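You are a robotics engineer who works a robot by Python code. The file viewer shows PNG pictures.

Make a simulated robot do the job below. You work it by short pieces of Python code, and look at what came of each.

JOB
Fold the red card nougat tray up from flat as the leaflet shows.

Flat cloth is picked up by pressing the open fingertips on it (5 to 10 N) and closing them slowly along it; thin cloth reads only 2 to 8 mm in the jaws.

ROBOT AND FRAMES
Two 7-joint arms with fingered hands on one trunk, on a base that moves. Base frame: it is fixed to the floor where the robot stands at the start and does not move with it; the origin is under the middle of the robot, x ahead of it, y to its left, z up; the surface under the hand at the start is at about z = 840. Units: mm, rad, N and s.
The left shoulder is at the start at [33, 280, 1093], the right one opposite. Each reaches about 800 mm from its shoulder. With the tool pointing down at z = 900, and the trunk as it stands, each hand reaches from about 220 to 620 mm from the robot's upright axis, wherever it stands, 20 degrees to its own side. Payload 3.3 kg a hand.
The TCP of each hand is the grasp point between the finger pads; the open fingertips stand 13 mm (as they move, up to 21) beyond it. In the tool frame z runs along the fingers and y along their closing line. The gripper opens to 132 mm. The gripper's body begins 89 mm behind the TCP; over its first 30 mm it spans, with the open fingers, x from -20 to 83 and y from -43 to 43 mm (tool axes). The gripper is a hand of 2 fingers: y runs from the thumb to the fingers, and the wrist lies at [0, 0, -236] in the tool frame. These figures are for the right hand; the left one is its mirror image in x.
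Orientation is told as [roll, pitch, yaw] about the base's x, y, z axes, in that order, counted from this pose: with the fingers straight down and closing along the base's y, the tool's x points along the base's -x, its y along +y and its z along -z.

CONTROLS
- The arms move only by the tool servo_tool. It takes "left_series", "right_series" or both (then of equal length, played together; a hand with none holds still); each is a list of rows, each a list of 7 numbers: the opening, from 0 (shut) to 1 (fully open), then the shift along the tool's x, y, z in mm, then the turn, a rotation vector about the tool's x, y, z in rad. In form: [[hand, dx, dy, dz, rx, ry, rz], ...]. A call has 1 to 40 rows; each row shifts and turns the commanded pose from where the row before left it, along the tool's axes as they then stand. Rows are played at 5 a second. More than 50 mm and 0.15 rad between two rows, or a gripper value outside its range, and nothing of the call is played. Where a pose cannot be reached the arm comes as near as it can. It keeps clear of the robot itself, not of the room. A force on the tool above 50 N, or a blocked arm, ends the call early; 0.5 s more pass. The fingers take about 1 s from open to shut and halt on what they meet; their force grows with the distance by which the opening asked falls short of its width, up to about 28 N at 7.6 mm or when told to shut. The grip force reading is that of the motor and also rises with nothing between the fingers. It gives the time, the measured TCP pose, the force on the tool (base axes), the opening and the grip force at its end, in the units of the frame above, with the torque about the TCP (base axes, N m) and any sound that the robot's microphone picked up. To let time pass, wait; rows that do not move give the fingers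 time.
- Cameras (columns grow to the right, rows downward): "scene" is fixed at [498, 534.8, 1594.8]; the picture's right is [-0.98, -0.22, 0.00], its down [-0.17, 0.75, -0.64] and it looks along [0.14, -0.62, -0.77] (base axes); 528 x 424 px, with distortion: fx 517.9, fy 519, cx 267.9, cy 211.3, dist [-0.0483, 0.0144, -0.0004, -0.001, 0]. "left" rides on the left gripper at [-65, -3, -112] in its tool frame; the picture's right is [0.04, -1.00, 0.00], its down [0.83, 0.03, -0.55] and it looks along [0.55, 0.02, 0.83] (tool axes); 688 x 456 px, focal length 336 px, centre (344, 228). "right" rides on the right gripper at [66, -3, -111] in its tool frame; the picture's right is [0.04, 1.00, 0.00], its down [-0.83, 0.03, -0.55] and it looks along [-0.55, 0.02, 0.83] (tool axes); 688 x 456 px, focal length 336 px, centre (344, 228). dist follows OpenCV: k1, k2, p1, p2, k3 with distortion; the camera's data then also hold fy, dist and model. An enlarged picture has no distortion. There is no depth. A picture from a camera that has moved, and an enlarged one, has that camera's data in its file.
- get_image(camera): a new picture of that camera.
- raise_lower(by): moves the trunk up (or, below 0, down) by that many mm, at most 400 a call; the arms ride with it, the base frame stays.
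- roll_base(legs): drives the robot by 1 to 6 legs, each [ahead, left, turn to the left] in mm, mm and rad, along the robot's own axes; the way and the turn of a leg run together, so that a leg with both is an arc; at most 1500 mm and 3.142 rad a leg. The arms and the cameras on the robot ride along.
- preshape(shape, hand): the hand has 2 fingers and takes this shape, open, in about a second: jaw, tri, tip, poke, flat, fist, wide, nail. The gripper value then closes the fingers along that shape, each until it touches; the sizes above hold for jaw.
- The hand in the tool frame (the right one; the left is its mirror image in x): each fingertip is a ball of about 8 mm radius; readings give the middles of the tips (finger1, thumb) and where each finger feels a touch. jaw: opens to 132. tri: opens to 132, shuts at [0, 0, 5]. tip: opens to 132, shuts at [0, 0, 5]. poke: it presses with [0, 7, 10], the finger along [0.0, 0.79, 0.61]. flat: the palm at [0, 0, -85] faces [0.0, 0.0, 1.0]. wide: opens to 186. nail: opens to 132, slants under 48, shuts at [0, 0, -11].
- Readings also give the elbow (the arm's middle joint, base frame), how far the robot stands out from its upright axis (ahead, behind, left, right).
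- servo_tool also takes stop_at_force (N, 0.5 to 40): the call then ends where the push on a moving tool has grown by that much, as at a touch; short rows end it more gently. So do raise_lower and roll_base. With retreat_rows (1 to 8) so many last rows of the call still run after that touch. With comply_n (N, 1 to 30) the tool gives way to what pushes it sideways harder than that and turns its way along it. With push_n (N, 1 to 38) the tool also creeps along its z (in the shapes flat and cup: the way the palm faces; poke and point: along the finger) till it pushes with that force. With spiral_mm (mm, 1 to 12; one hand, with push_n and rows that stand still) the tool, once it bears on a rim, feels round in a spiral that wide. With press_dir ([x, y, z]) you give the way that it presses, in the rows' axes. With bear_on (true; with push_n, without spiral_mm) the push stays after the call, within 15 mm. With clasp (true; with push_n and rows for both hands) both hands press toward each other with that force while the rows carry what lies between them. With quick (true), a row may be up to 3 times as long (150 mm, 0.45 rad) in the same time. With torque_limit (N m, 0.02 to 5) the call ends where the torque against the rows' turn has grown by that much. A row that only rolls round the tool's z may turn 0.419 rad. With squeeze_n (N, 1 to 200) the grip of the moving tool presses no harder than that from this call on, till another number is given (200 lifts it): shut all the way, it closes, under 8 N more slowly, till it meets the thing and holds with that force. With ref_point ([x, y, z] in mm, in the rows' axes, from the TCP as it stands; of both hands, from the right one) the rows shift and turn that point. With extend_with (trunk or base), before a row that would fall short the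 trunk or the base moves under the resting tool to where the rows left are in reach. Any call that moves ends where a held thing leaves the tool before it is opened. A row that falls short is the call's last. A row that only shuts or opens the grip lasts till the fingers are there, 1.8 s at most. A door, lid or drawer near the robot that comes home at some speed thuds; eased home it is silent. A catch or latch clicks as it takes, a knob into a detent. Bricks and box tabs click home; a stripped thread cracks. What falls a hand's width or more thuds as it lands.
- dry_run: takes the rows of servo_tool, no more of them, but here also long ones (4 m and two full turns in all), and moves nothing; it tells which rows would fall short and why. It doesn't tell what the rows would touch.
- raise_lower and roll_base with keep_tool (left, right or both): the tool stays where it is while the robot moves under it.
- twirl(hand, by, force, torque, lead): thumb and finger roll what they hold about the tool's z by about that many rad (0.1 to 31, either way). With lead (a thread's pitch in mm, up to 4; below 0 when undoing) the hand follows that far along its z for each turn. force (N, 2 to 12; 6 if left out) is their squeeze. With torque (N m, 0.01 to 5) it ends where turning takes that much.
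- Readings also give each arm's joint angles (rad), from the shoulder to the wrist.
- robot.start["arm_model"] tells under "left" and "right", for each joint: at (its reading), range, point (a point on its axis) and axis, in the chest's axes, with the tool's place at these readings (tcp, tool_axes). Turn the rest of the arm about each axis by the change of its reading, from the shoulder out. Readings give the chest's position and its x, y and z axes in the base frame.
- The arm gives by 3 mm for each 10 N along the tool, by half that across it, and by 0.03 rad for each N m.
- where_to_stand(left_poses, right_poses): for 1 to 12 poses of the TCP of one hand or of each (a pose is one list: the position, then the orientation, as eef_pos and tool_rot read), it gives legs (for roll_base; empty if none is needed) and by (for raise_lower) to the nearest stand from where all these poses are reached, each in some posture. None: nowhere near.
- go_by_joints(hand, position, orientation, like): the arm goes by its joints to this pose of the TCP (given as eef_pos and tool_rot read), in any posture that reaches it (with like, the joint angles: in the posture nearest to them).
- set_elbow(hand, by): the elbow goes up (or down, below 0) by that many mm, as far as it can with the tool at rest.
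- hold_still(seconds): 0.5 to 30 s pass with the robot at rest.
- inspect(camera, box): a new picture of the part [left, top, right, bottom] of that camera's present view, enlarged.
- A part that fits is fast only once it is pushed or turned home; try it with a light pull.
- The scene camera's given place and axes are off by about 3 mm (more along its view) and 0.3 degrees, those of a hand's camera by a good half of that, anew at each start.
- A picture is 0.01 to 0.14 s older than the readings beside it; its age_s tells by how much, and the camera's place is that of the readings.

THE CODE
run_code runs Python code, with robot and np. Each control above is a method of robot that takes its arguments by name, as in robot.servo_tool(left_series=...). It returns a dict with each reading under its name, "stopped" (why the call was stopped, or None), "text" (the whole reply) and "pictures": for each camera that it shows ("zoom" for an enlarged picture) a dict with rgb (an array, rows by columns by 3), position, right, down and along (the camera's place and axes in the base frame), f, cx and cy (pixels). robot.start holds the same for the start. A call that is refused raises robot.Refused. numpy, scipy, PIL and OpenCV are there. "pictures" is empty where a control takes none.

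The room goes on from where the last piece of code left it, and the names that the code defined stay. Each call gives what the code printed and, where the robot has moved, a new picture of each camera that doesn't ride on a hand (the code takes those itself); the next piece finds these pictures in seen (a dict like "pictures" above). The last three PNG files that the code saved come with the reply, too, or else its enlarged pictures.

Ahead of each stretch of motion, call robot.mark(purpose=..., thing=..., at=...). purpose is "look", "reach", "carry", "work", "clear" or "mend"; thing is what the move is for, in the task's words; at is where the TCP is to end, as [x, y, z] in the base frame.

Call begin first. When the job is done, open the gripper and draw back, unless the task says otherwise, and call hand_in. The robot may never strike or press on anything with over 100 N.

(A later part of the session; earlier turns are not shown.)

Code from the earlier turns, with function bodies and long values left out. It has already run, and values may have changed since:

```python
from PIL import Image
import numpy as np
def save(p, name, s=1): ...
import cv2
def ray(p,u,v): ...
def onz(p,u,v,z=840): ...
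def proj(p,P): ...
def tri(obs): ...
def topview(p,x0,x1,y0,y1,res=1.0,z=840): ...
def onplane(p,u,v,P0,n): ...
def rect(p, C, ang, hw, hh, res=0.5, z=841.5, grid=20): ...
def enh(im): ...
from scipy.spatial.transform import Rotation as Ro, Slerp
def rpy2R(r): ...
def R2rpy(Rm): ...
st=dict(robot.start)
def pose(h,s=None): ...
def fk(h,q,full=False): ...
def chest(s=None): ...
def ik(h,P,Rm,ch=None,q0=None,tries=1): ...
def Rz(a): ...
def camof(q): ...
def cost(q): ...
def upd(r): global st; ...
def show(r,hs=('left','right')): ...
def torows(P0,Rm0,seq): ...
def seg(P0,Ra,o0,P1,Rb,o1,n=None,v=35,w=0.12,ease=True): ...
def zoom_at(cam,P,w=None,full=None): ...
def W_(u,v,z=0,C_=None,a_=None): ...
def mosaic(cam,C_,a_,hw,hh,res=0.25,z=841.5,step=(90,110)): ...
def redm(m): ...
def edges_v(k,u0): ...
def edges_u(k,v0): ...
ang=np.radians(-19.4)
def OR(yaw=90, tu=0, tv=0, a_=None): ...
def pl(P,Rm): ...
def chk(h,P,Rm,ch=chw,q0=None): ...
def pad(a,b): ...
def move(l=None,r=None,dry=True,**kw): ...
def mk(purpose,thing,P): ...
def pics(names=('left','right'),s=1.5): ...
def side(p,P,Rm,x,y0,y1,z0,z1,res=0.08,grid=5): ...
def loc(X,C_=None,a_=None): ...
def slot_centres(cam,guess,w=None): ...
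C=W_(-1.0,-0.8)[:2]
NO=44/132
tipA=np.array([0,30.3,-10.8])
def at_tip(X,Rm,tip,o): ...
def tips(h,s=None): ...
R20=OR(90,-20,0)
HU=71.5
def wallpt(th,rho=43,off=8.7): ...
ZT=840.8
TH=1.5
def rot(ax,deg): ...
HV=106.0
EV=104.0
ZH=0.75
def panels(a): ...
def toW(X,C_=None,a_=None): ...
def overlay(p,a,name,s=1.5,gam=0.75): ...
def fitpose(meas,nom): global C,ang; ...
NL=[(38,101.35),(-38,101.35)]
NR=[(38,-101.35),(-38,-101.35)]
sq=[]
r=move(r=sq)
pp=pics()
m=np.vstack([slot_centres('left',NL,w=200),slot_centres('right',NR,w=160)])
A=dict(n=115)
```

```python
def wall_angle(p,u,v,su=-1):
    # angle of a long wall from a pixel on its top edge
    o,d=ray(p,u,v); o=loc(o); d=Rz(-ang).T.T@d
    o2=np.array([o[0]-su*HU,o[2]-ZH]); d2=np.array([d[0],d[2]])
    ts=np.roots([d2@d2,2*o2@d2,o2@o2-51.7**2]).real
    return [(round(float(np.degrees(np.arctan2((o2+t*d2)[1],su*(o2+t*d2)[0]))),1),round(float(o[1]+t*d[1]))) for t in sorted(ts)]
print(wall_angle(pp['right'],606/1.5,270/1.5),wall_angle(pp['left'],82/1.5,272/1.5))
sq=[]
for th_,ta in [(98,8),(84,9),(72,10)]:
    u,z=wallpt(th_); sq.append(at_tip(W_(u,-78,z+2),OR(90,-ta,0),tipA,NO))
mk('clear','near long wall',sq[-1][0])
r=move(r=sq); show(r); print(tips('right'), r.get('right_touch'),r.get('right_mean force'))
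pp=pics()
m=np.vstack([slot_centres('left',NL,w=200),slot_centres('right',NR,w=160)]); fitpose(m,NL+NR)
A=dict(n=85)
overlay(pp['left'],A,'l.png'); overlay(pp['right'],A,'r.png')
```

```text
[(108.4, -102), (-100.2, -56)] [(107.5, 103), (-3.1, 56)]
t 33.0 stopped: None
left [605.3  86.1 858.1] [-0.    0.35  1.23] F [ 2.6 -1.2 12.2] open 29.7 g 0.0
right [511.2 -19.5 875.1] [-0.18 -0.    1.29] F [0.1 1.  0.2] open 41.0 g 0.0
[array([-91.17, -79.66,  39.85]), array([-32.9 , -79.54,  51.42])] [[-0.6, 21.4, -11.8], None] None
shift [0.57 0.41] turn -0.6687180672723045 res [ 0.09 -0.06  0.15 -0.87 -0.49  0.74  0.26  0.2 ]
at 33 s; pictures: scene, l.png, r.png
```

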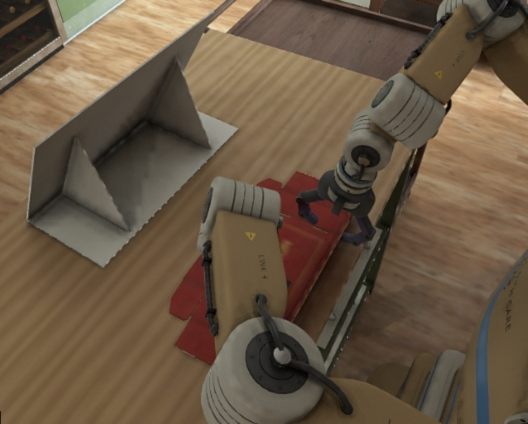

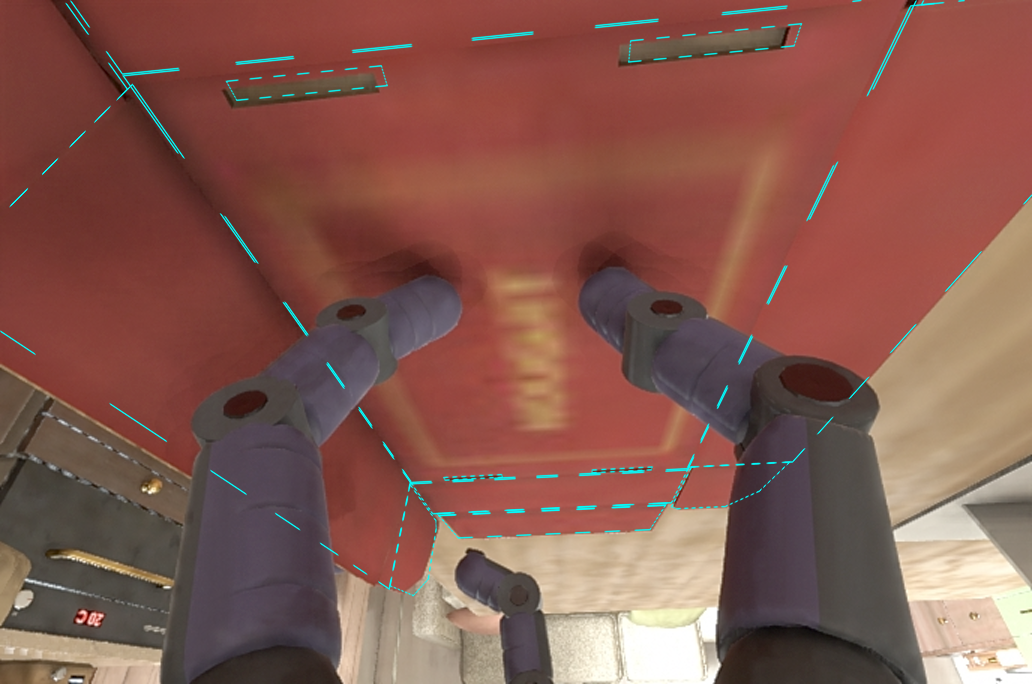

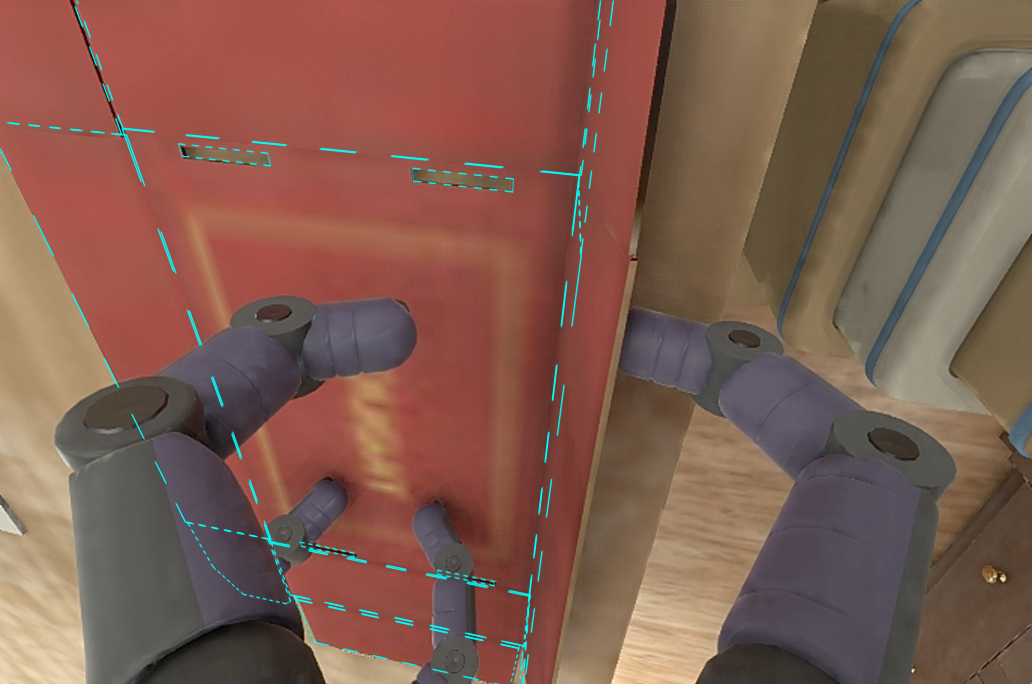

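```python
print(wall_angle(pp['right'],634/1.5,260/1.5))
def finger_pts(shape,o):
    g=o*132
    if shape=='nail' and g<=48: y=g/2+8.5; return [(36,-92),(y+28,-56),(y+16.5,-27.5),(y,-11)]
    y=g/2+8.3
    return [(36,-92),(np.interp(g,[0,30,132,186],[40,49,68,80]),-45),(np.interp(g,[0,30,132,186],[21,32,73,95]),-17),(y,5)]
def spheres(h,P,Rm,shape,o):
    sx=1 if h=='right' else -1; S_=[]
    f=np.array(finger_pts(shape,o))
    for sy in(1,-1):
        for i,(ra,rb) in enumerate([(13,13),(13,12),(12,8.5)]):
            for t in np.linspace(0,1,6):
                q=f[i]+t*(f[i+1]-f[i]); S_.append([0,sy*q[0],q[1],ra+t*(rb-ra)])
    for y in(-25,0,25):
        for z in(-110,-130): S_.append([0,y,z,27])
    for z in(-150,-170,-190,-210): S_.append([0,0,z,37])
    S_.append([0,0,-236,55])
    for z in(-110,-125,-140,-155): S_.append([-38*sx,0,z,12])
    S_+= [[70*sx,0,-118,22],[50*sx,0,-135,15]]
    S_=np.array(S_,float); return P+S_[:,:3]@Rm.T,S_[:,3]
def clearance(l,r,shl,shr):
    l,r=pad(list(l),list(r)); out=[]
    for (P,Rm,o),(P2,R2,o2) in zip(l,r):
        a,ra=spheres('left',P,Rm,shl,o); b,rb=spheres('right',P2,R2,shr,o2)
        out.append((np.linalg.norm(a[:,None]-b[None],axis=2)-ra[:,None]-rb[None]).min())
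    return np.round(out)
def cur(h,o): return [(*pose(h),o)]
HO=100/132
P0,Ra=pose('left')
Ph=W_(0,0,19); Rh=OR(0,0,0)
sl=[(P0+[0,0,6],Ra,30/132)]+seg(P0+[0,0,6],Ra,30/132,Ph+[0,0,3],Rh,HO,n=15)+[(Ph,Rh,HO)]
u,z=wallpt(68); w0=at_tip(W_(u,-92,z+2),OR(90,-12,-15),tipA,NO)
sr=seg(*pose('right'),NO,*w0,n=5)
print(clearance(sl,sr,'jaw','nail'))
sq=[]
for th_,ta in [(80,12),(92,12),(104,12),(114,12),(123,12),(131,12)]:
    u,z=wallpt(th_,rho=44); sq.append(at_tip(W_(u,-92,z),OR(90,-ta,-15),tipA,NO))
print(clearance([sl[-1]],sq,'jaw','nail'))
print(robot.dry_run(left_series=torows(*pose('left'),pad(sl,sr)[0]),right_series=torows(*pose('right'),pad(sl,sr)[1]))['text'])
```

```text
[(73.1, -104), (-62.8, -63)]
[104. 108. 113. 117. 117. 111. 104.  93.  81.  69.  57.  47.  39.  31.
  25.  20.  20.]
[18. 15. 13. 12. 13. 14.]
left hand would fall short: row 11, 12, 13, 14, 15, 16 (row 11: the arm would meet the robot's body; short by 4.0 mm and 0.122 rad; no clear posture reaches the last pose from here; it does with the base 100.0 mm ahead and 0.0 to the left; it does with the tool turned by [-0.244, 0.07, 0.0] rad about the base axes; with extend_with the robot looks for a place from which the rows are in reach)
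left fingertips at the last pose, as now bent (base frame): [[597.0, 62.0, 848.0], [583.0, 17.0, 848.0]]
right fingertips at the last pose, as now bent (base frame): [[476.0, -19.0, 880.0], [531.0, -40.0, 894.0]]
at 33 s; pictures: scene
```

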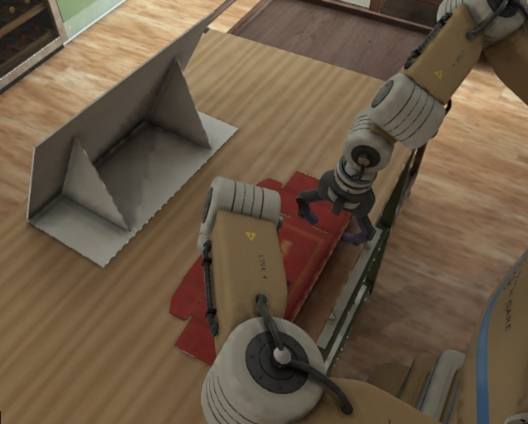

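```python
def dry(l=None,r=None):
    a={}
    if l is not None and r is not None: l,r=pad(l,r)
    if l is not None: a['left_series']=torows(*pose('left'),l)
    if r is not None: a['right_series']=torows(*pose('right'),r)
    t=robot.dry_run(**a)['text']; return ' | '.join(x[:170] for x in t.split('\n') if 'fingertips' not in x)
def holdseq(v,u=0,yaw=0): 
    Ph=W_(u,v,19); Rh=OR(yaw,0,0)
    return [(P0+[0,0,6],Ra,30/132)]+seg(P0+[0,0,6],Ra,30/132,Ph+[0,0,3],Rh,HO,n=15)+[(Ph,Rh,HO)]
far=seg(*pose('right'),NO,W_(-60,-250,120),OR(90,0,-20),NO,n=8)
print('right far',dry(holdseq(0),far))
for tv in(-15,-25,-35):
    u,z=wallpt(68); w0=at_tip(W_(u,-92,z+2),OR(90,-12,tv),tipA,NO); sr=seg(*pose('right'),NO,*w0,n=5)
    for v in(0,20,40):
        print(tv,v,dry(holdseq(v),sr))
for h in('left','right'):
    cp,cR=chest(); p,r_,pts=fk(h,st[h+'_joint angles'],True); print(h,[np.round(loc(cp+cR@x)) for x in pts[3:]])
```

```text
right far left hand would fall short: row 11, 12, 13, 14, 15, 16 (row 11: the arm would meet the robot's body; short by 4.0 mm and 0.122 rad; no clear posture reaches the last pose
-15 0 left hand would fall short: row 11, 12, 13, 14, 15, 16 (row 11: the arm would meet the robot's body; short by 4.0 mm and 0.122 rad; no clear posture reaches the last pose
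-15 20 left hand would fall short: row 12, 13, 14, 15, 16 (row 12: the arm would meet the robot's body; short by 2.0 mm and 0.105 rad; the last pose is in reach with the trunk m
-15 40 left hand would fall short: row 14, 15, 16 (row 14: the arm would meet the robot's body; short by 0.0 mm and 0.087 rad; the last pose is in reach with the trunk moved by 
-25 0 left hand would fall short: row 11, 12, 13, 14, 15, 16 (row 11: the arm would meet the robot's body; short by 4.0 mm and 0.122 rad; no clear posture reaches the last pose
-25 20 left hand would fall short: row 12, 13, 14, 15, 16 (row 12: the arm would meet the robot's body; short by 2.0 mm and 0.105 rad; the last pose is in reach with the trunk m
-25 40 left hand would fall short: row 14, 15, 16 (row 14: the arm would meet the robot's body; short by 0.0 mm and 0.087 rad; the last pose is in reach with the trunk moved by 
-35 0 left hand would fall short: row 11, 12, 13, 14, 15, 16, 17 (row 11: the arm would meet the robot's body; short by 4.0 mm and 0.14 rad; no clear posture reaches the last p
-35 20 left hand would fall short: row 12, 13, 14, 15, 16, 17 (row 12: the arm would meet the robot's body; short by 2.0 mm and 0.105 rad; the last pose is in reach with the tru
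-35 40 left hand would fall short: row 14, 15, 16, 17 (row 14: the arm would meet the robot's body; short by 0.0 mm and 0.087 rad; the last pose is in reach with the trunk moved
left [array([-153.,  303.,  310.]), array([-34., 142., 304.]), array([ -4., 130., 241.]), array([ -4., 111., 190.])]
right [array([-176., -274.,  384.]), array([-144.,  -84.,  331.]), array([-109.,  -80.,  270.]), array([-99., -80., 216.])]
at 33 s; pictures: scene
```

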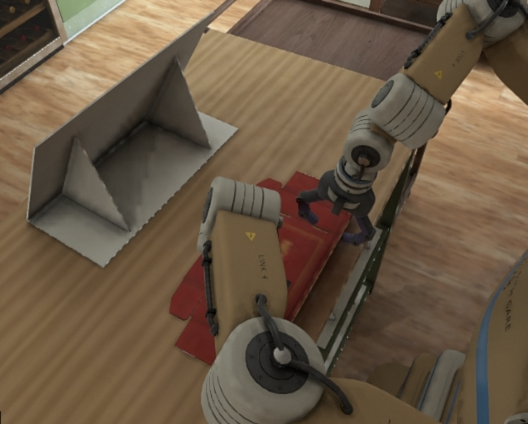

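```python
def dry1(h,P,Rm,full=False):
    P0,Ra=pose(h); s=seg(P0,Ra,.5,P,Rm,.5,ease=False,v=45,w=.14)
    t=robot.dry_run(**{h+'_series':torows(P0,Ra,s)})['text']
    t=t.split('\n')[0]
    return t if full else ('ok' if 'every row' in t else ('body' if 'body' in t else 'no'))
print(dry1('left',W_(0,20,19),OR(0),True)); print(dry1('left',W_(0,40,19),OR(0),True))
for u in(40,0,-30,-60):
    print(u,[(v,dry1('left',W_(u,v,19),OR(0))) for v in(80,60,40,20,0)])
for tu in(-10,-20,10):
    print('tu',tu,[(v,dry1('left',W_(0,v,19),OR(0,tu,0))) for v in(60,40,20,0)])
for yaw in(45,90,135,180):
    print('yaw',yaw,[(v,dry1('left',W_(0,v,19),OR(yaw,0,0))) for v in(60,40,20,0)])
for v in(60,0): print(chk('left',W_(0,v,19),OR(0),chest(),st['left_joint angles']))
```

```text
left hand would fall short: row 10, 11, 12 (row 10: the arm would meet the robot's body; short by 2.0 mm and 0.122 rad; the last pose is in reach with the trunk moved by -250.0 mm; with extend_with the robot looks for a place from which the rows are in reach)
left hand would fall short: row 11, 12 (row 11: the arm would meet the robot's body; short by 0.0 mm and 0.087 rad; the last pose is in reach with the trunk moved by 50.0 mm; with extend_with the robot looks for a place from which the rows are in reach)
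40 [(80, 'body'), (60, 'body'), (40, 'body'), (20, 'body'), (0, 'body')]
0 [(80, 'ok'), (60, 'ok'), (40, 'body'), (20, 'body'), (0, 'body')]
-30 [(80, 'ok'), (60, 'ok'), (40, 'ok'), (20, 'body'), (0, 'body')]
-60 [(80, 'ok'), (60, 'ok'), (40, 'ok'), (20, 'ok'), (0, 'body')]
tu -10 [(60, 'ok'), (40, 'ok'), (20, 'ok'), (0, 'body')]
tu -20 [(60, 'ok'), (40, 'ok'), (20, 'ok'), (0, 'ok')]
tu 10 [(60, 'body'), (40, 'body'), (20, 'body'), (0, 'body')]
yaw 45 [(60, 'ok'), (40, 'ok'), (20, 'body'), (0, 'body')]
yaw 90 [(60, 'ok'), (40, 'ok'), (20, 'body'), (0, 'body')]
yaw 135 [(60, 'ok'), (40, 'ok'), (20, 'body'), (0, 'body')]
yaw 180 [(60, 'ok'), (40, 'ok'), (20, 'body'), (0, 'body')]
('err 0.0', array([ 2.24, -0.23, -2.41,  1.19, -0.79,  0.88, -1.63]), 'wrist-shoulder 482', 'elbow', array([ 468.,  276., 1208.]))
('err 3.9', array([ 2.2 , -0.4 , -2.44,  0.98, -0.77,  0.98, -1.57]), 'wrist-shoulder 511', 'elbow', array([ 446.,  235., 1187.]))
at 33 s; pictures: scene
```

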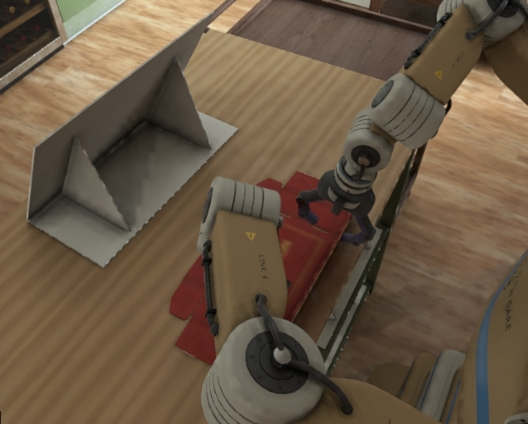

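```python
for tu in(-12,-15,-18):
    print('tu',tu,[(u,v,dry1('left',W_(u,v,19),OR(0,tu,0))) for u,v in((0,0),(5,5),(10,0))])
Ph=W_(2,3,17); Rh=OR(0,-17,0)
P0,Ra=pose('left')
sl=[(P0+[0,0,6],Ra,30/132)]+seg(P0+[0,0,6],Ra,30/132,Ph+[0,0,5],Rh,HO,n=15)+[(Ph,Rh,HO)]
u,z=wallpt(68); w0=at_tip(W_(u,-92,z+2),OR(90,-10,-22),tipA,NO)
sr=seg(*pose('right'),NO,*w0,n=6)
print(clearance(sl,sr,'jaw','nail')); print(dry(sl,sr))
sq=[]
for th_,ta in [(80,10),(92,10),(104,10),(114,10),(123,10),(131,10)]:
    u,z=wallpt(th_,rho=44); sq.append(at_tip(W_(u,-92,z),OR(90,-ta,-22),tipA,NO))
print(clearance([sl[-1]],sq,'jaw','nail')); print(dry(None,sr+sq))
def wrist(p): return loc(p[0]+p[1]@np.array([0,0,-236]))
print(wrist(sl[-1]),wrist(sq[0]),wrist(sq[-1]))
```

```text
tu -12 [(0, 0, 'body'), (5, 5, 'body'), (10, 0, 'body')]
tu -15 [(0, 0, 'body'), (5, 5, 'ok'), (10, 0, 'body')]
tu -18 [(0, 0, 'ok'), (5, 5, 'ok'), (10, 0, 'ok')]
[103. 106. 110. 113. 114. 113. 104.  92.  79.  66.  55.  45.  36.  30.
  25.  21.  21.]
every row is in reach
[19. 17. 16. 17. 19. 21.]
every row is in reach
[-67.     3.   242.69] [ -96.97 -177.05  253.03] [ -58.47 -177.05  250.12]
at 33 s; pictures: scene
```

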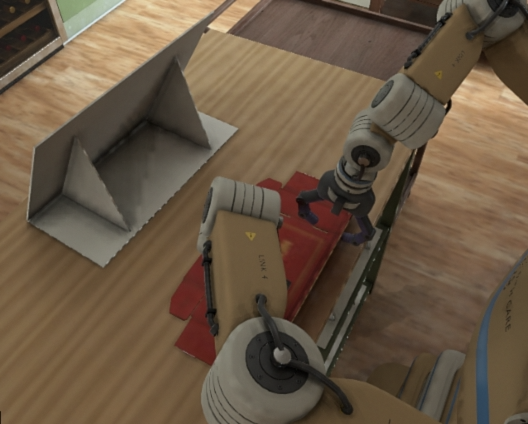

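```python
def press(h,o,n=12,rows=5):
    Rm=pose(h)[1]
    r=upd(robot.servo_tool(**{h+'_series':[[o,0,0,0,0,0,0]]*rows},push_n=n,bear_on=True,press_dir=[float(x) for x in Rm.T@np.array([0,0,-1.])]))
    return r
Ph=W_(2,3,18); Rh=OR(0,-18,0)
sl=[(P0+[0,0,10],Ra,30/132)]+seg(P0+[0,0,10],Ra,30/132,Ph+[0,0,7],Rh,HO,n=15)+[(Ph,Rh,HO)]
mk('reach','floor of the red card tray',Ph)
r=move(l=sl,r=sr); show(r); print(loc(pose('left')[0]),tips('left'),tips('right'))
mk('work','floor of the red card tray',W_(2,3,14))
r=press('left',HO,14); show(r); print(r['left_fingertips'],r.get('left_touch'),tips('left'))
pp=pics()
overlay(pp['left'],dict(n=73),'l.png'); overlay(pp['right'],dict(n=73),'r.png')
```

```text
t 38.3 stopped: None
left [592.6  41.7 855.8] [ 0.01 -0.31 -0.29] F [-1.  -1.  12.6] open 99.9 g 0.1
right [506.6 -25.4 875.6] [-0.17 -0.38  1.28] F [-0.4 -0.2  0.5] open 42.6 g 0.1
[-0.84  1.78 15.  ] [array([ 1.  , 59.01, 10.48]), array([ -0.33, -56.98,   9.55])] [array([-94.02, -90.32,  40.9 ]), array([-35.06, -93.89,  50.25])]
t 39.5 stopped: None
left [592.4  41.4 855.9] [ 0.   -0.31 -0.29] F [-1.7 -1.9 13.2] open 100.3 g 0.1
right [506.5 -25.5 875.7] [-0.17 -0.38  1.28] F [ 0.6 -0.7 -0.8] open 42.6 g 0.1
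[[-0.3, 57.2, 5.3], [1.1, -58.8, 4.9]] [[5.1, 62.2, 13.1], [5.2, -63.8, 12.8]] [array([ 0.91, 58.65, 10.36]), array([ -0.45, -57.35,   9.87])]
at 40 s; pictures: scene, l.png, r.png
```

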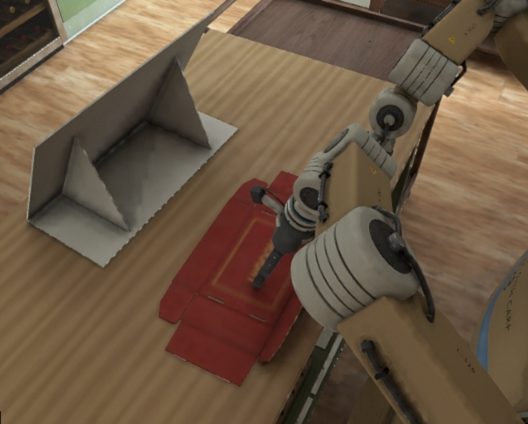

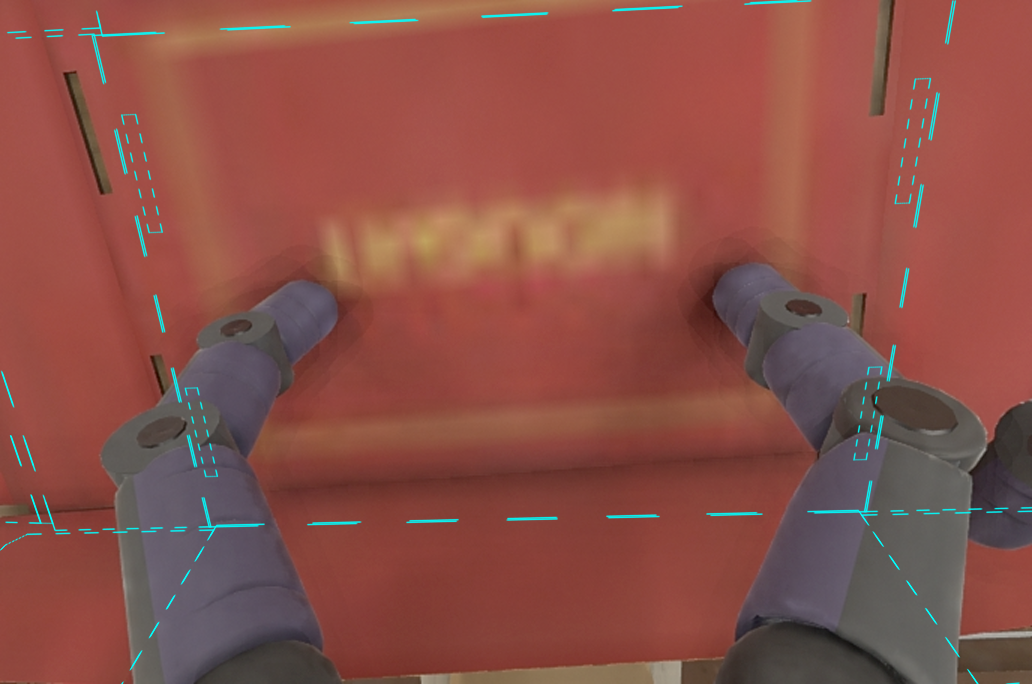

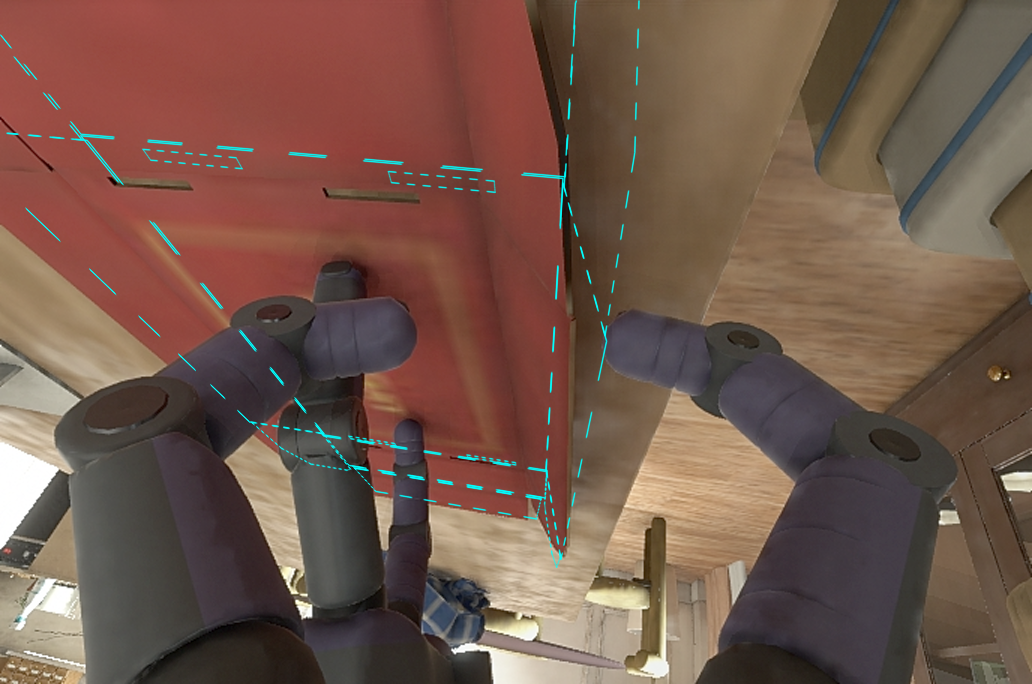

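```python
m=[loc(onz(pp['left'],88/1.5,132/1.5,ZT+TH)),loc(onz(pp['right'],150/1.5,184/1.5,ZT+TH)),loc(onz(pp['right'],371/1.5,196/1.5,ZT+TH))]
fitpose(m,[NL[0]]+NR)
m=np.vstack([slot_centres('left',NL[:1],w=200),slot_centres('right',NR,w=160)]); print(m); fitpose(m,NL[:1]+NR)
print(C,np.degrees(ang),tips('left'),tips('right'))
print(wall_angle(pp['right'],572/1.5,320/1.5))
overlay(pp['left'],dict(n=70),'l.png'); overlay(pp['right'],dict(n=70),'r.png')
```

```text
shift [16.61  9.56] turn 3.0904280877863437 res [-0.    0.25 -0.33 -0.24  0.33 -0.01]
[[  37.48  101.65   22.4    52.4    99.85  103.45]
 [  37.41 -101.76   22.6    52.4  -103.75  -99.75]
 [ -37.62 -101.53  -52.6   -22.7  -103.55  -99.55]]
shift [-0.31 -0.12] turn 0.11476714299165436 res [-0.01  0.34 -0.48 -0.36  0.49  0.02]
[611.23  44.07] -13.559328462756941 [array([-12.62,  50.01,  10.36]), array([-20.47, -65.73,   9.87])] [array([-115.8,  -93.6,   41. ]), array([ -57.12, -100.34,   50.35])]
[(54.8, -104), (-66.1, 12)]
at 40 s; pictures: l.png, r.png
```

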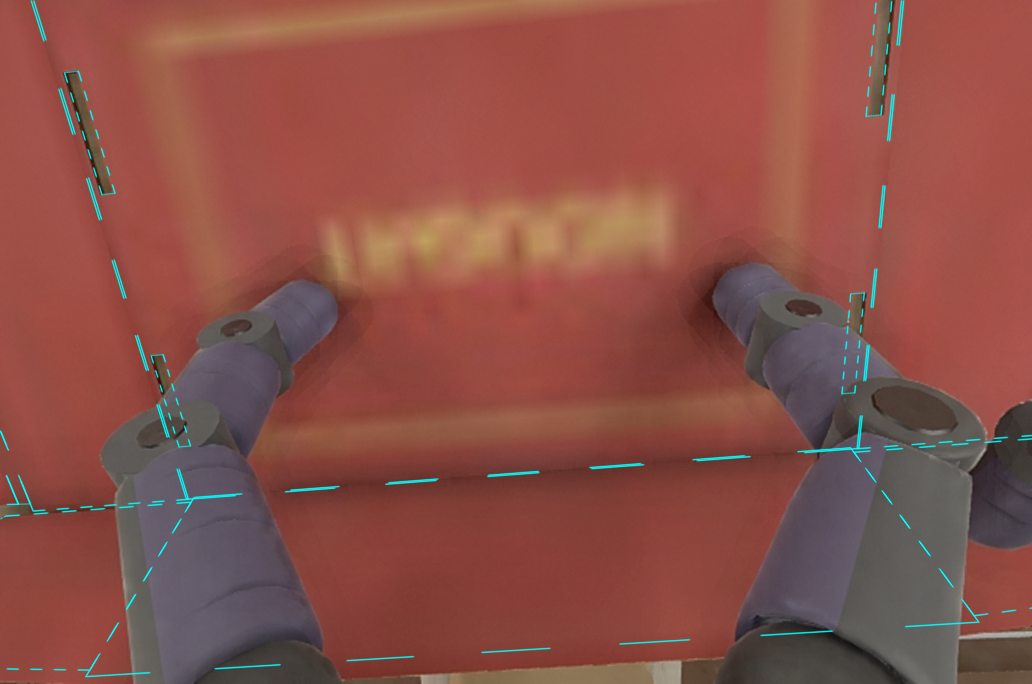

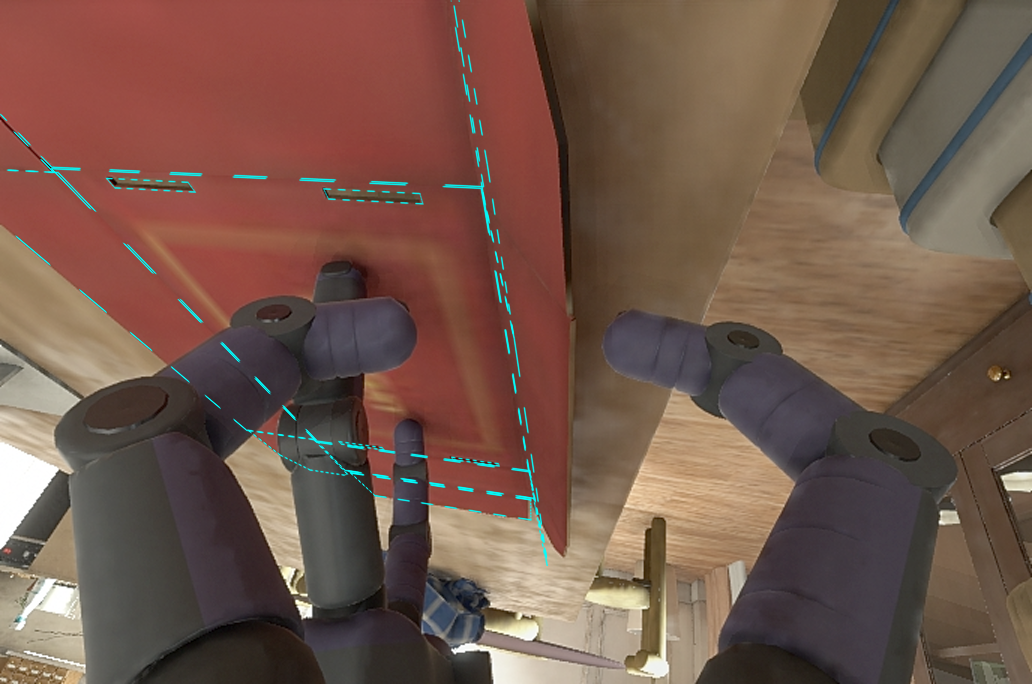

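```python
aT=np.radians(-15.57); ET=np.array([475.3,80.8])
def T_(u,v,z=0): return W_(u,v,z,ET,aT)
def locT(X): return loc(X,ET,aT)
def midtip(h):
    P,Rm=pose(h); return P+Rm@np.array([0,0,5.])
M0=midtip('left'); P0,Ra=pose('left'); print(locT(M0),np.degrees(R2rpy(Ra)))
yawL=np.degrees(R2rpy(Ra)[2]-ang)
M1=T_(122,72,locT(M0)[2]-0.3); Rb=OR(yawL,5,0)
sl=[(M-Rm@np.array([0,0,5.]),Rm,HO) for M,Rm,_ in seg(M0,Ra,0,M1,Rb,0,n=9)]
C_old=C.copy(); C=C+(M1-M0)[:2]+Rz(ang)[:2,:2]@np.array([-3.2,0])
u,z=wallpt(46,rho=44); w0=at_tip(W_(u,-95,z),OR(90,-12,-22),tipA,NO)
sr=seg(*pose('right'),NO,w0[0]+Rz(ang)@np.array([-4,0,0]),w0[1],NO,n=9)
print(clearance(sl,sr,'jaw','nail'),dry(sl,sr))
sq=[]
for th_ in (58,70,82,94,106,117,127,136,143):
    u,z=wallpt(th_,rho=43); sq.append(at_tip(W_(u,-95,z),OR(90,-12,-22),tipA,NO))
print(clearance([sl[-1]],sq,'jaw','nail'),dry(None,sr+sq))
print([np.round(loc(p[0]+p[1]@tipA,C_old+(l[0]+l[1]@np.array([0,0,5])-M0)[:2])) for p,l in zip(sr,sl)])
```

```text
[124.9   -6.54  10.34] [  0.23 -17.76 -16.79]
[16. 16. 17. 18. 19. 20. 21. 22. 23.] every row is in reach
[17. 15. 12. 10. 10. 12. 15. 19. 19.] every row is in reach
[array([-117.,  -93.,   39.]), array([-117.,  -93.,   38.]), array([-117.,  -93.,   36.]), array([-117.,  -94.,   34.]), array([-116.,  -94.,   32.]), array([-116.,  -94.,   30.]), array([-116.,  -95.,   29.]), array([-116.,  -95.,   27.]), array([-116.,  -95.,   26.])]
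at 40 s; pictures: scene
```

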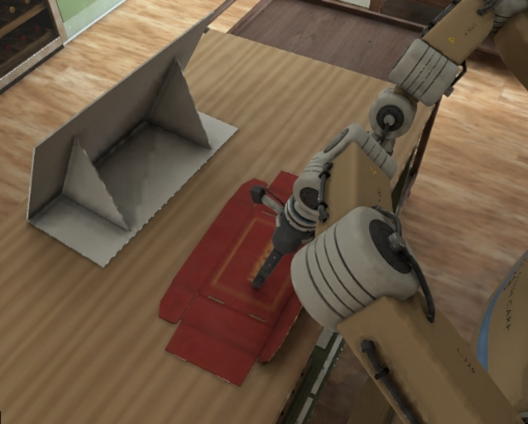

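```python
mk('carry','red card tray',sl[-1][0])
r=move(l=sl,r=sr); show(r); print(r['left_fingertips'],r.get('left_touch'),tips('left'),tips('right'))
r=press('left',HO,14,rows=2); show(r)
pp=pics()
overlay(pp['left'],dict(n=55),'l.png'); overlay(pp['right'],dict(n=55),'r.png')
```

```text
t 41.9 stopped: None
left [613.  114.7 855.1] [-0.01  0.09 -0.29] F [ 0.8 -3.1  7.1] open 101.7 g 0.0
right [527.4  48.9 862.3] [-0.21 -0.38  1.33] F [-0.4  1.   0.3] open 42.6 g 0.0
[[-0.4, 58.8, 4.9], [-0.1, -58.9, 4.0]] [[1.0, 63.6, 13.2], [-5.0, -64.1, 12.7]] [array([-8.24, 49.16,  8.97]), array([-15.02, -68.34,  10.72])] [array([-109.72,  -96.09,   26.4 ]), array([ -51.25, -100.58,   38.1 ])]
t 42.8 stopped: None
left [613.2 114.9 855.1] [-0.01  0.09 -0.29] F [-0.9  0.  14.1] open 101.3 g 0.0
right [527.1  49.  862.5] [-0.21 -0.38  1.33] F [ 0.2 -1.   0.6] open 42.6 g 0.1
at 43 s; pictures: scene, l.png, r.png
```

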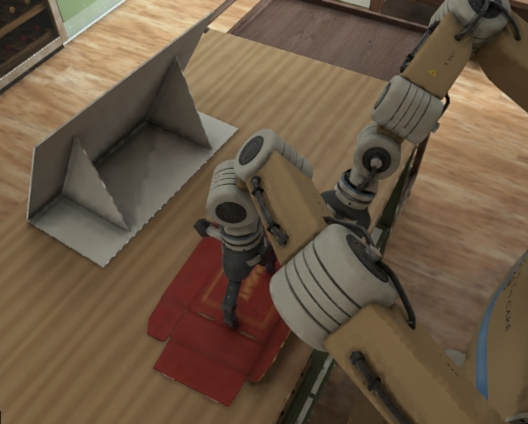

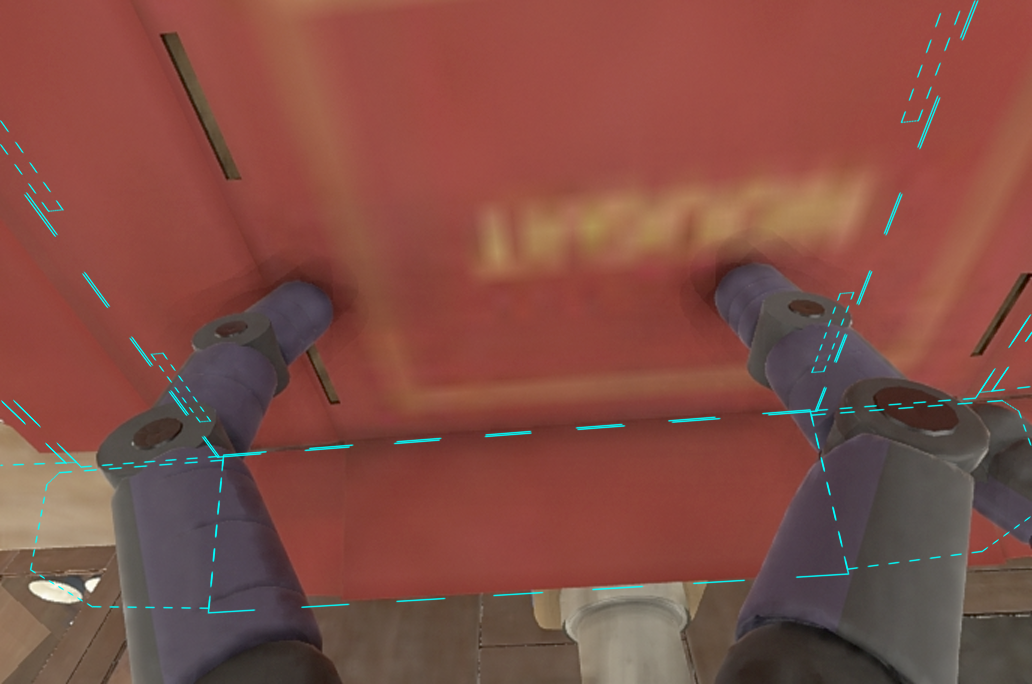

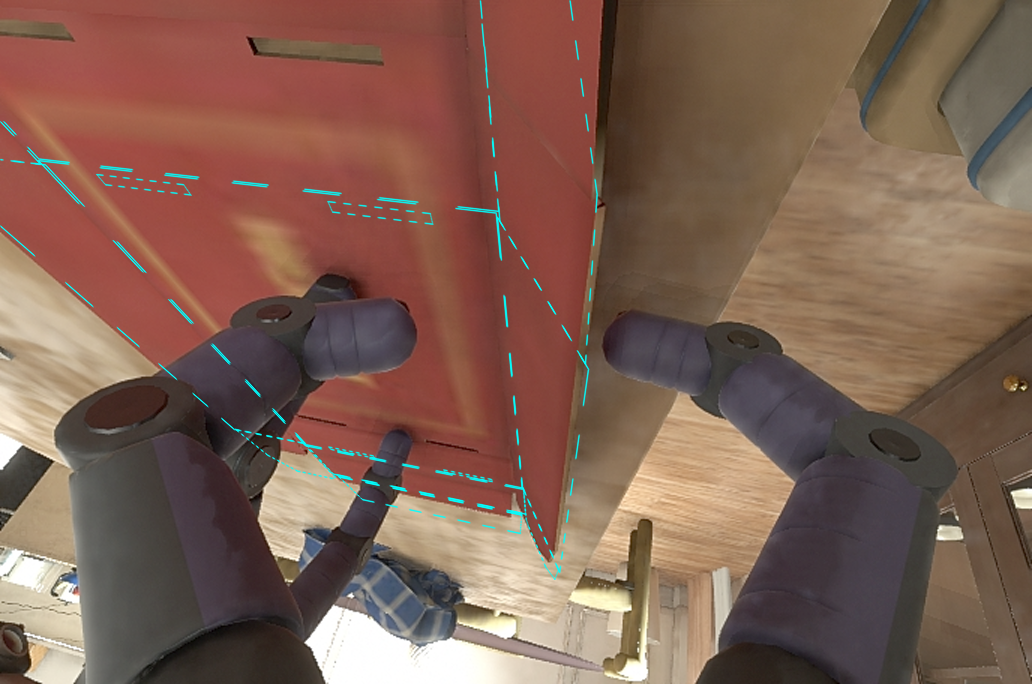

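```python
m=[loc(onz(pp['left'],201/1.5,110/1.5,ZT+TH)),loc(onz(pp['right'],316/1.5,51/1.5,ZT+TH)),loc(onz(pp['left'],1003/1.5,315/1.5,ZT+TH))]
fitpose(m,[NL[0],NR[1],NR[1]])
m=np.vstack([slot_centres('left',NL[:1],w=200),slot_centres('right',NR[1:],w=200)]); print(m); fitpose(m,NL[:1]+NR[1:])
print(C,np.degrees(ang),locT([*C,ZT]),tips('left'),tips('right'))
print(wall_angle(pp['right'],603/1.5,205/1.5))
overlay(pp['left'],dict(n=54),'l.png'); overlay(pp['right'],dict(n=54),'r.png')
```

```text
shift [  2.65 -45.95] turn -0.3883354498490501 res [-0.08 -0.22  0.26  3.24 -0.17 -3.02]
[[  37.34  100.77   22.4    52.4    98.95  102.65]
 [ -37.45  -98.13  -52.4   -22.5  -100.05  -96.25]]
shift [-0.06  1.32] turn -0.05577958882149378 res [-0.7  -1.87  0.7   1.87]
[618.47  77.26] -14.003443501427483 [138.87  35.01   0.  ] [array([-11.34,  93.92,   8.74]), array([-17.87, -23.59,  10.19])] [array([-112.24,  -52.3 ,   26.6 ]), array([-53.74, -56.34,  38.3 ])]
[(54.0, -102), (-57.2, -32)]
at 43 s; pictures: l.png, r.png
```

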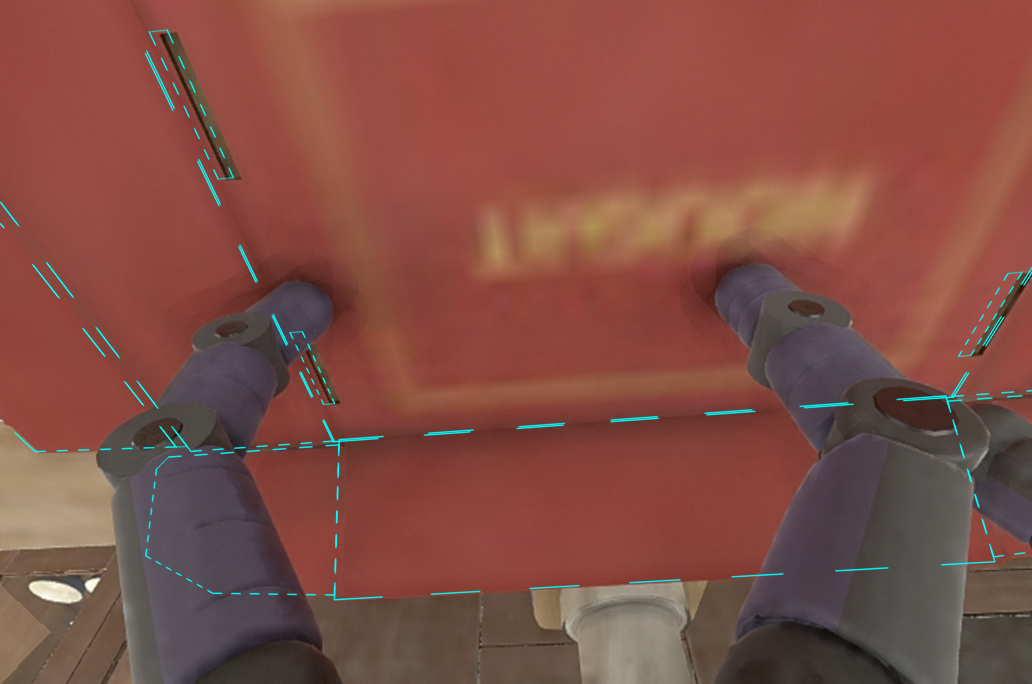

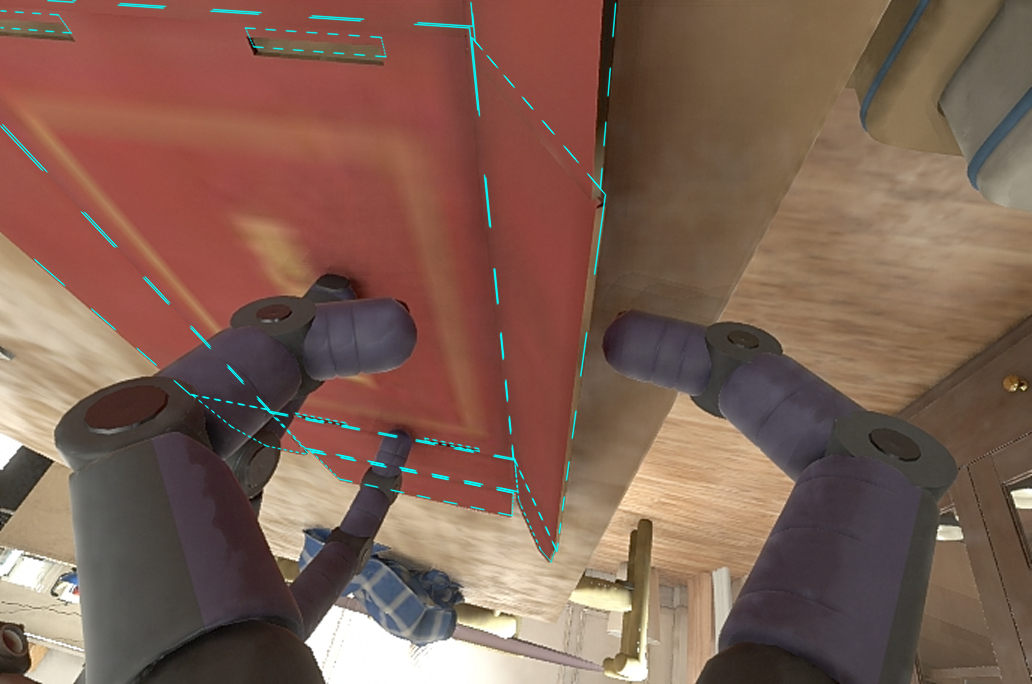

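```python
sq=[]
for th_ in (56,68,80,92,104,116,127,136,143):
    u,z=wallpt(th_,rho=43); sq.append(at_tip(W_(u,-58,z),OR(90,-12,-22),tipA,NO))
sq+= [sq[-1]]*2
print(clearance(cur('left',HO),sq,'jaw','nail'))
mk('work','near long wall',sq[-1][0])
r=move(r=sq); show(r); print(tips('right'), r.get('right_touch'),r.get('right_mean force'),r.get('left_touch'))
pp=pics()
overlay(pp['left'],dict(n=140),'l.png'); overlay(pp['right'],dict(n=140),'r.png')
```

```text
[22. 20. 18. 16. 15. 17. 21. 24. 22. 22. 22.]
t 45.2 stopped: None
left [613.9 115.2 853.9] [-0.01  0.09 -0.29] F [-1.4 -0.3 13.8] open 101.9 g 0.1
right [593.2  24.3 870.9] [-0.2  -0.39  1.33] F [-5.2  0.2  2.7] open 43.6 g 0.1
[array([-43.82, -59.28,  34.09]), array([ 16.53, -64.38,  46.41])] [[5.5, 26.8, -3.1], None] [-4.89, 0.28, 2.92] [[0.1, 61.5, 12.4], [-4.6, -64.5, 13.5]]
at 45 s; pictures: scene, l.png, r.png
```

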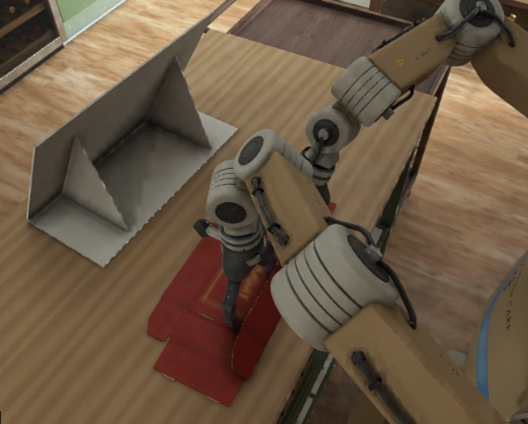

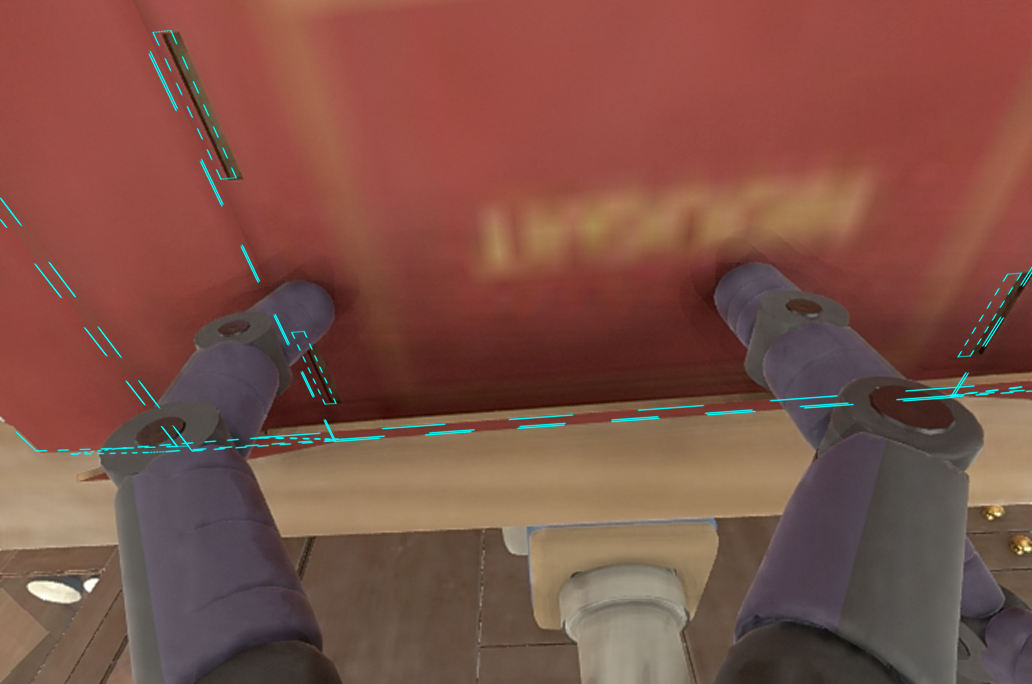

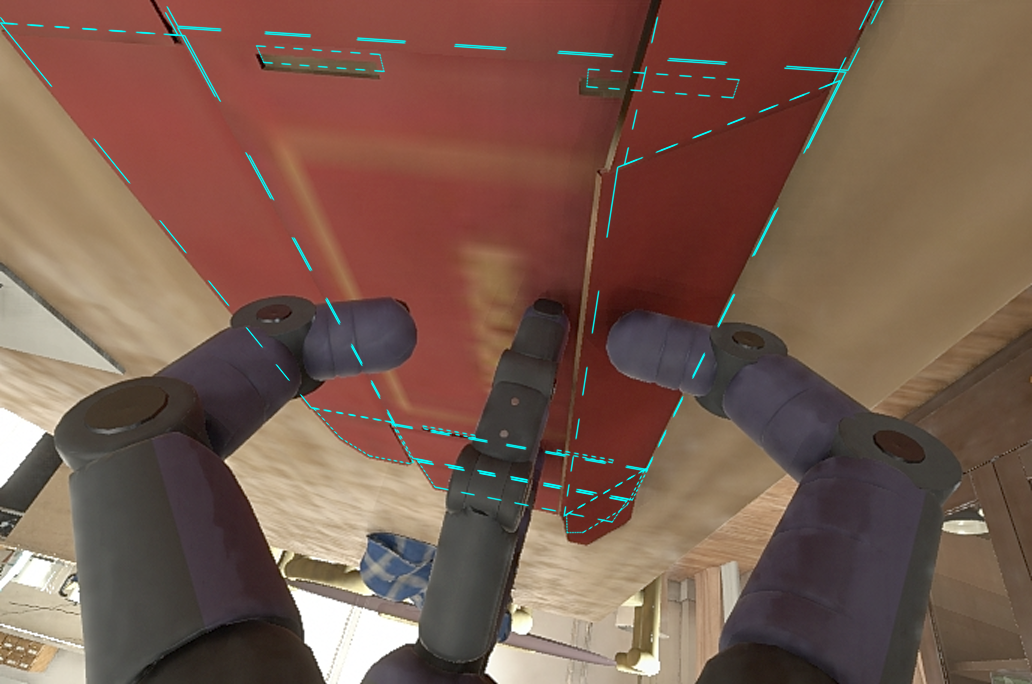

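```python
print(wall_angle(pp['right'],599/1.5,174/1.5))
sq=[]
for th_,rho in ((132,43),(116,43),(100,43),(84,44),(70,45),(60,46)):
    u,z=wallpt(th_,rho=rho); sq.append(at_tip(W_(u,-58,z),OR(90,-12,-22),tipA,NO))
mk('clear','near long wall',sq[-1][0])
r=move(r=sq); show(r); print(tips('right'), r.get('right_touch'))
pp=pics()
overlay(pp['left'],dict(n=80),'l.png'); overlay(pp['right'],dict(n=80),'r.png')
```

```text
[(145.4, -99), (-149.4, -57)]
t 46.9 stopped: None
left [613.9 115.1 853.4] [-0.01  0.09 -0.29] F [-1.7 -0.6 13.1] open 100.2 g 0.2
right [537.6  42.3 872.4] [-0.21 -0.38  1.32] F [-0.1  0.1  0.2] open 41.9 g 0.1
[array([-101.89,  -54.64,   34.83]), array([-42.05, -60.61,  48.28])] None
at 47 s; pictures: scene, l.png, r.png
```

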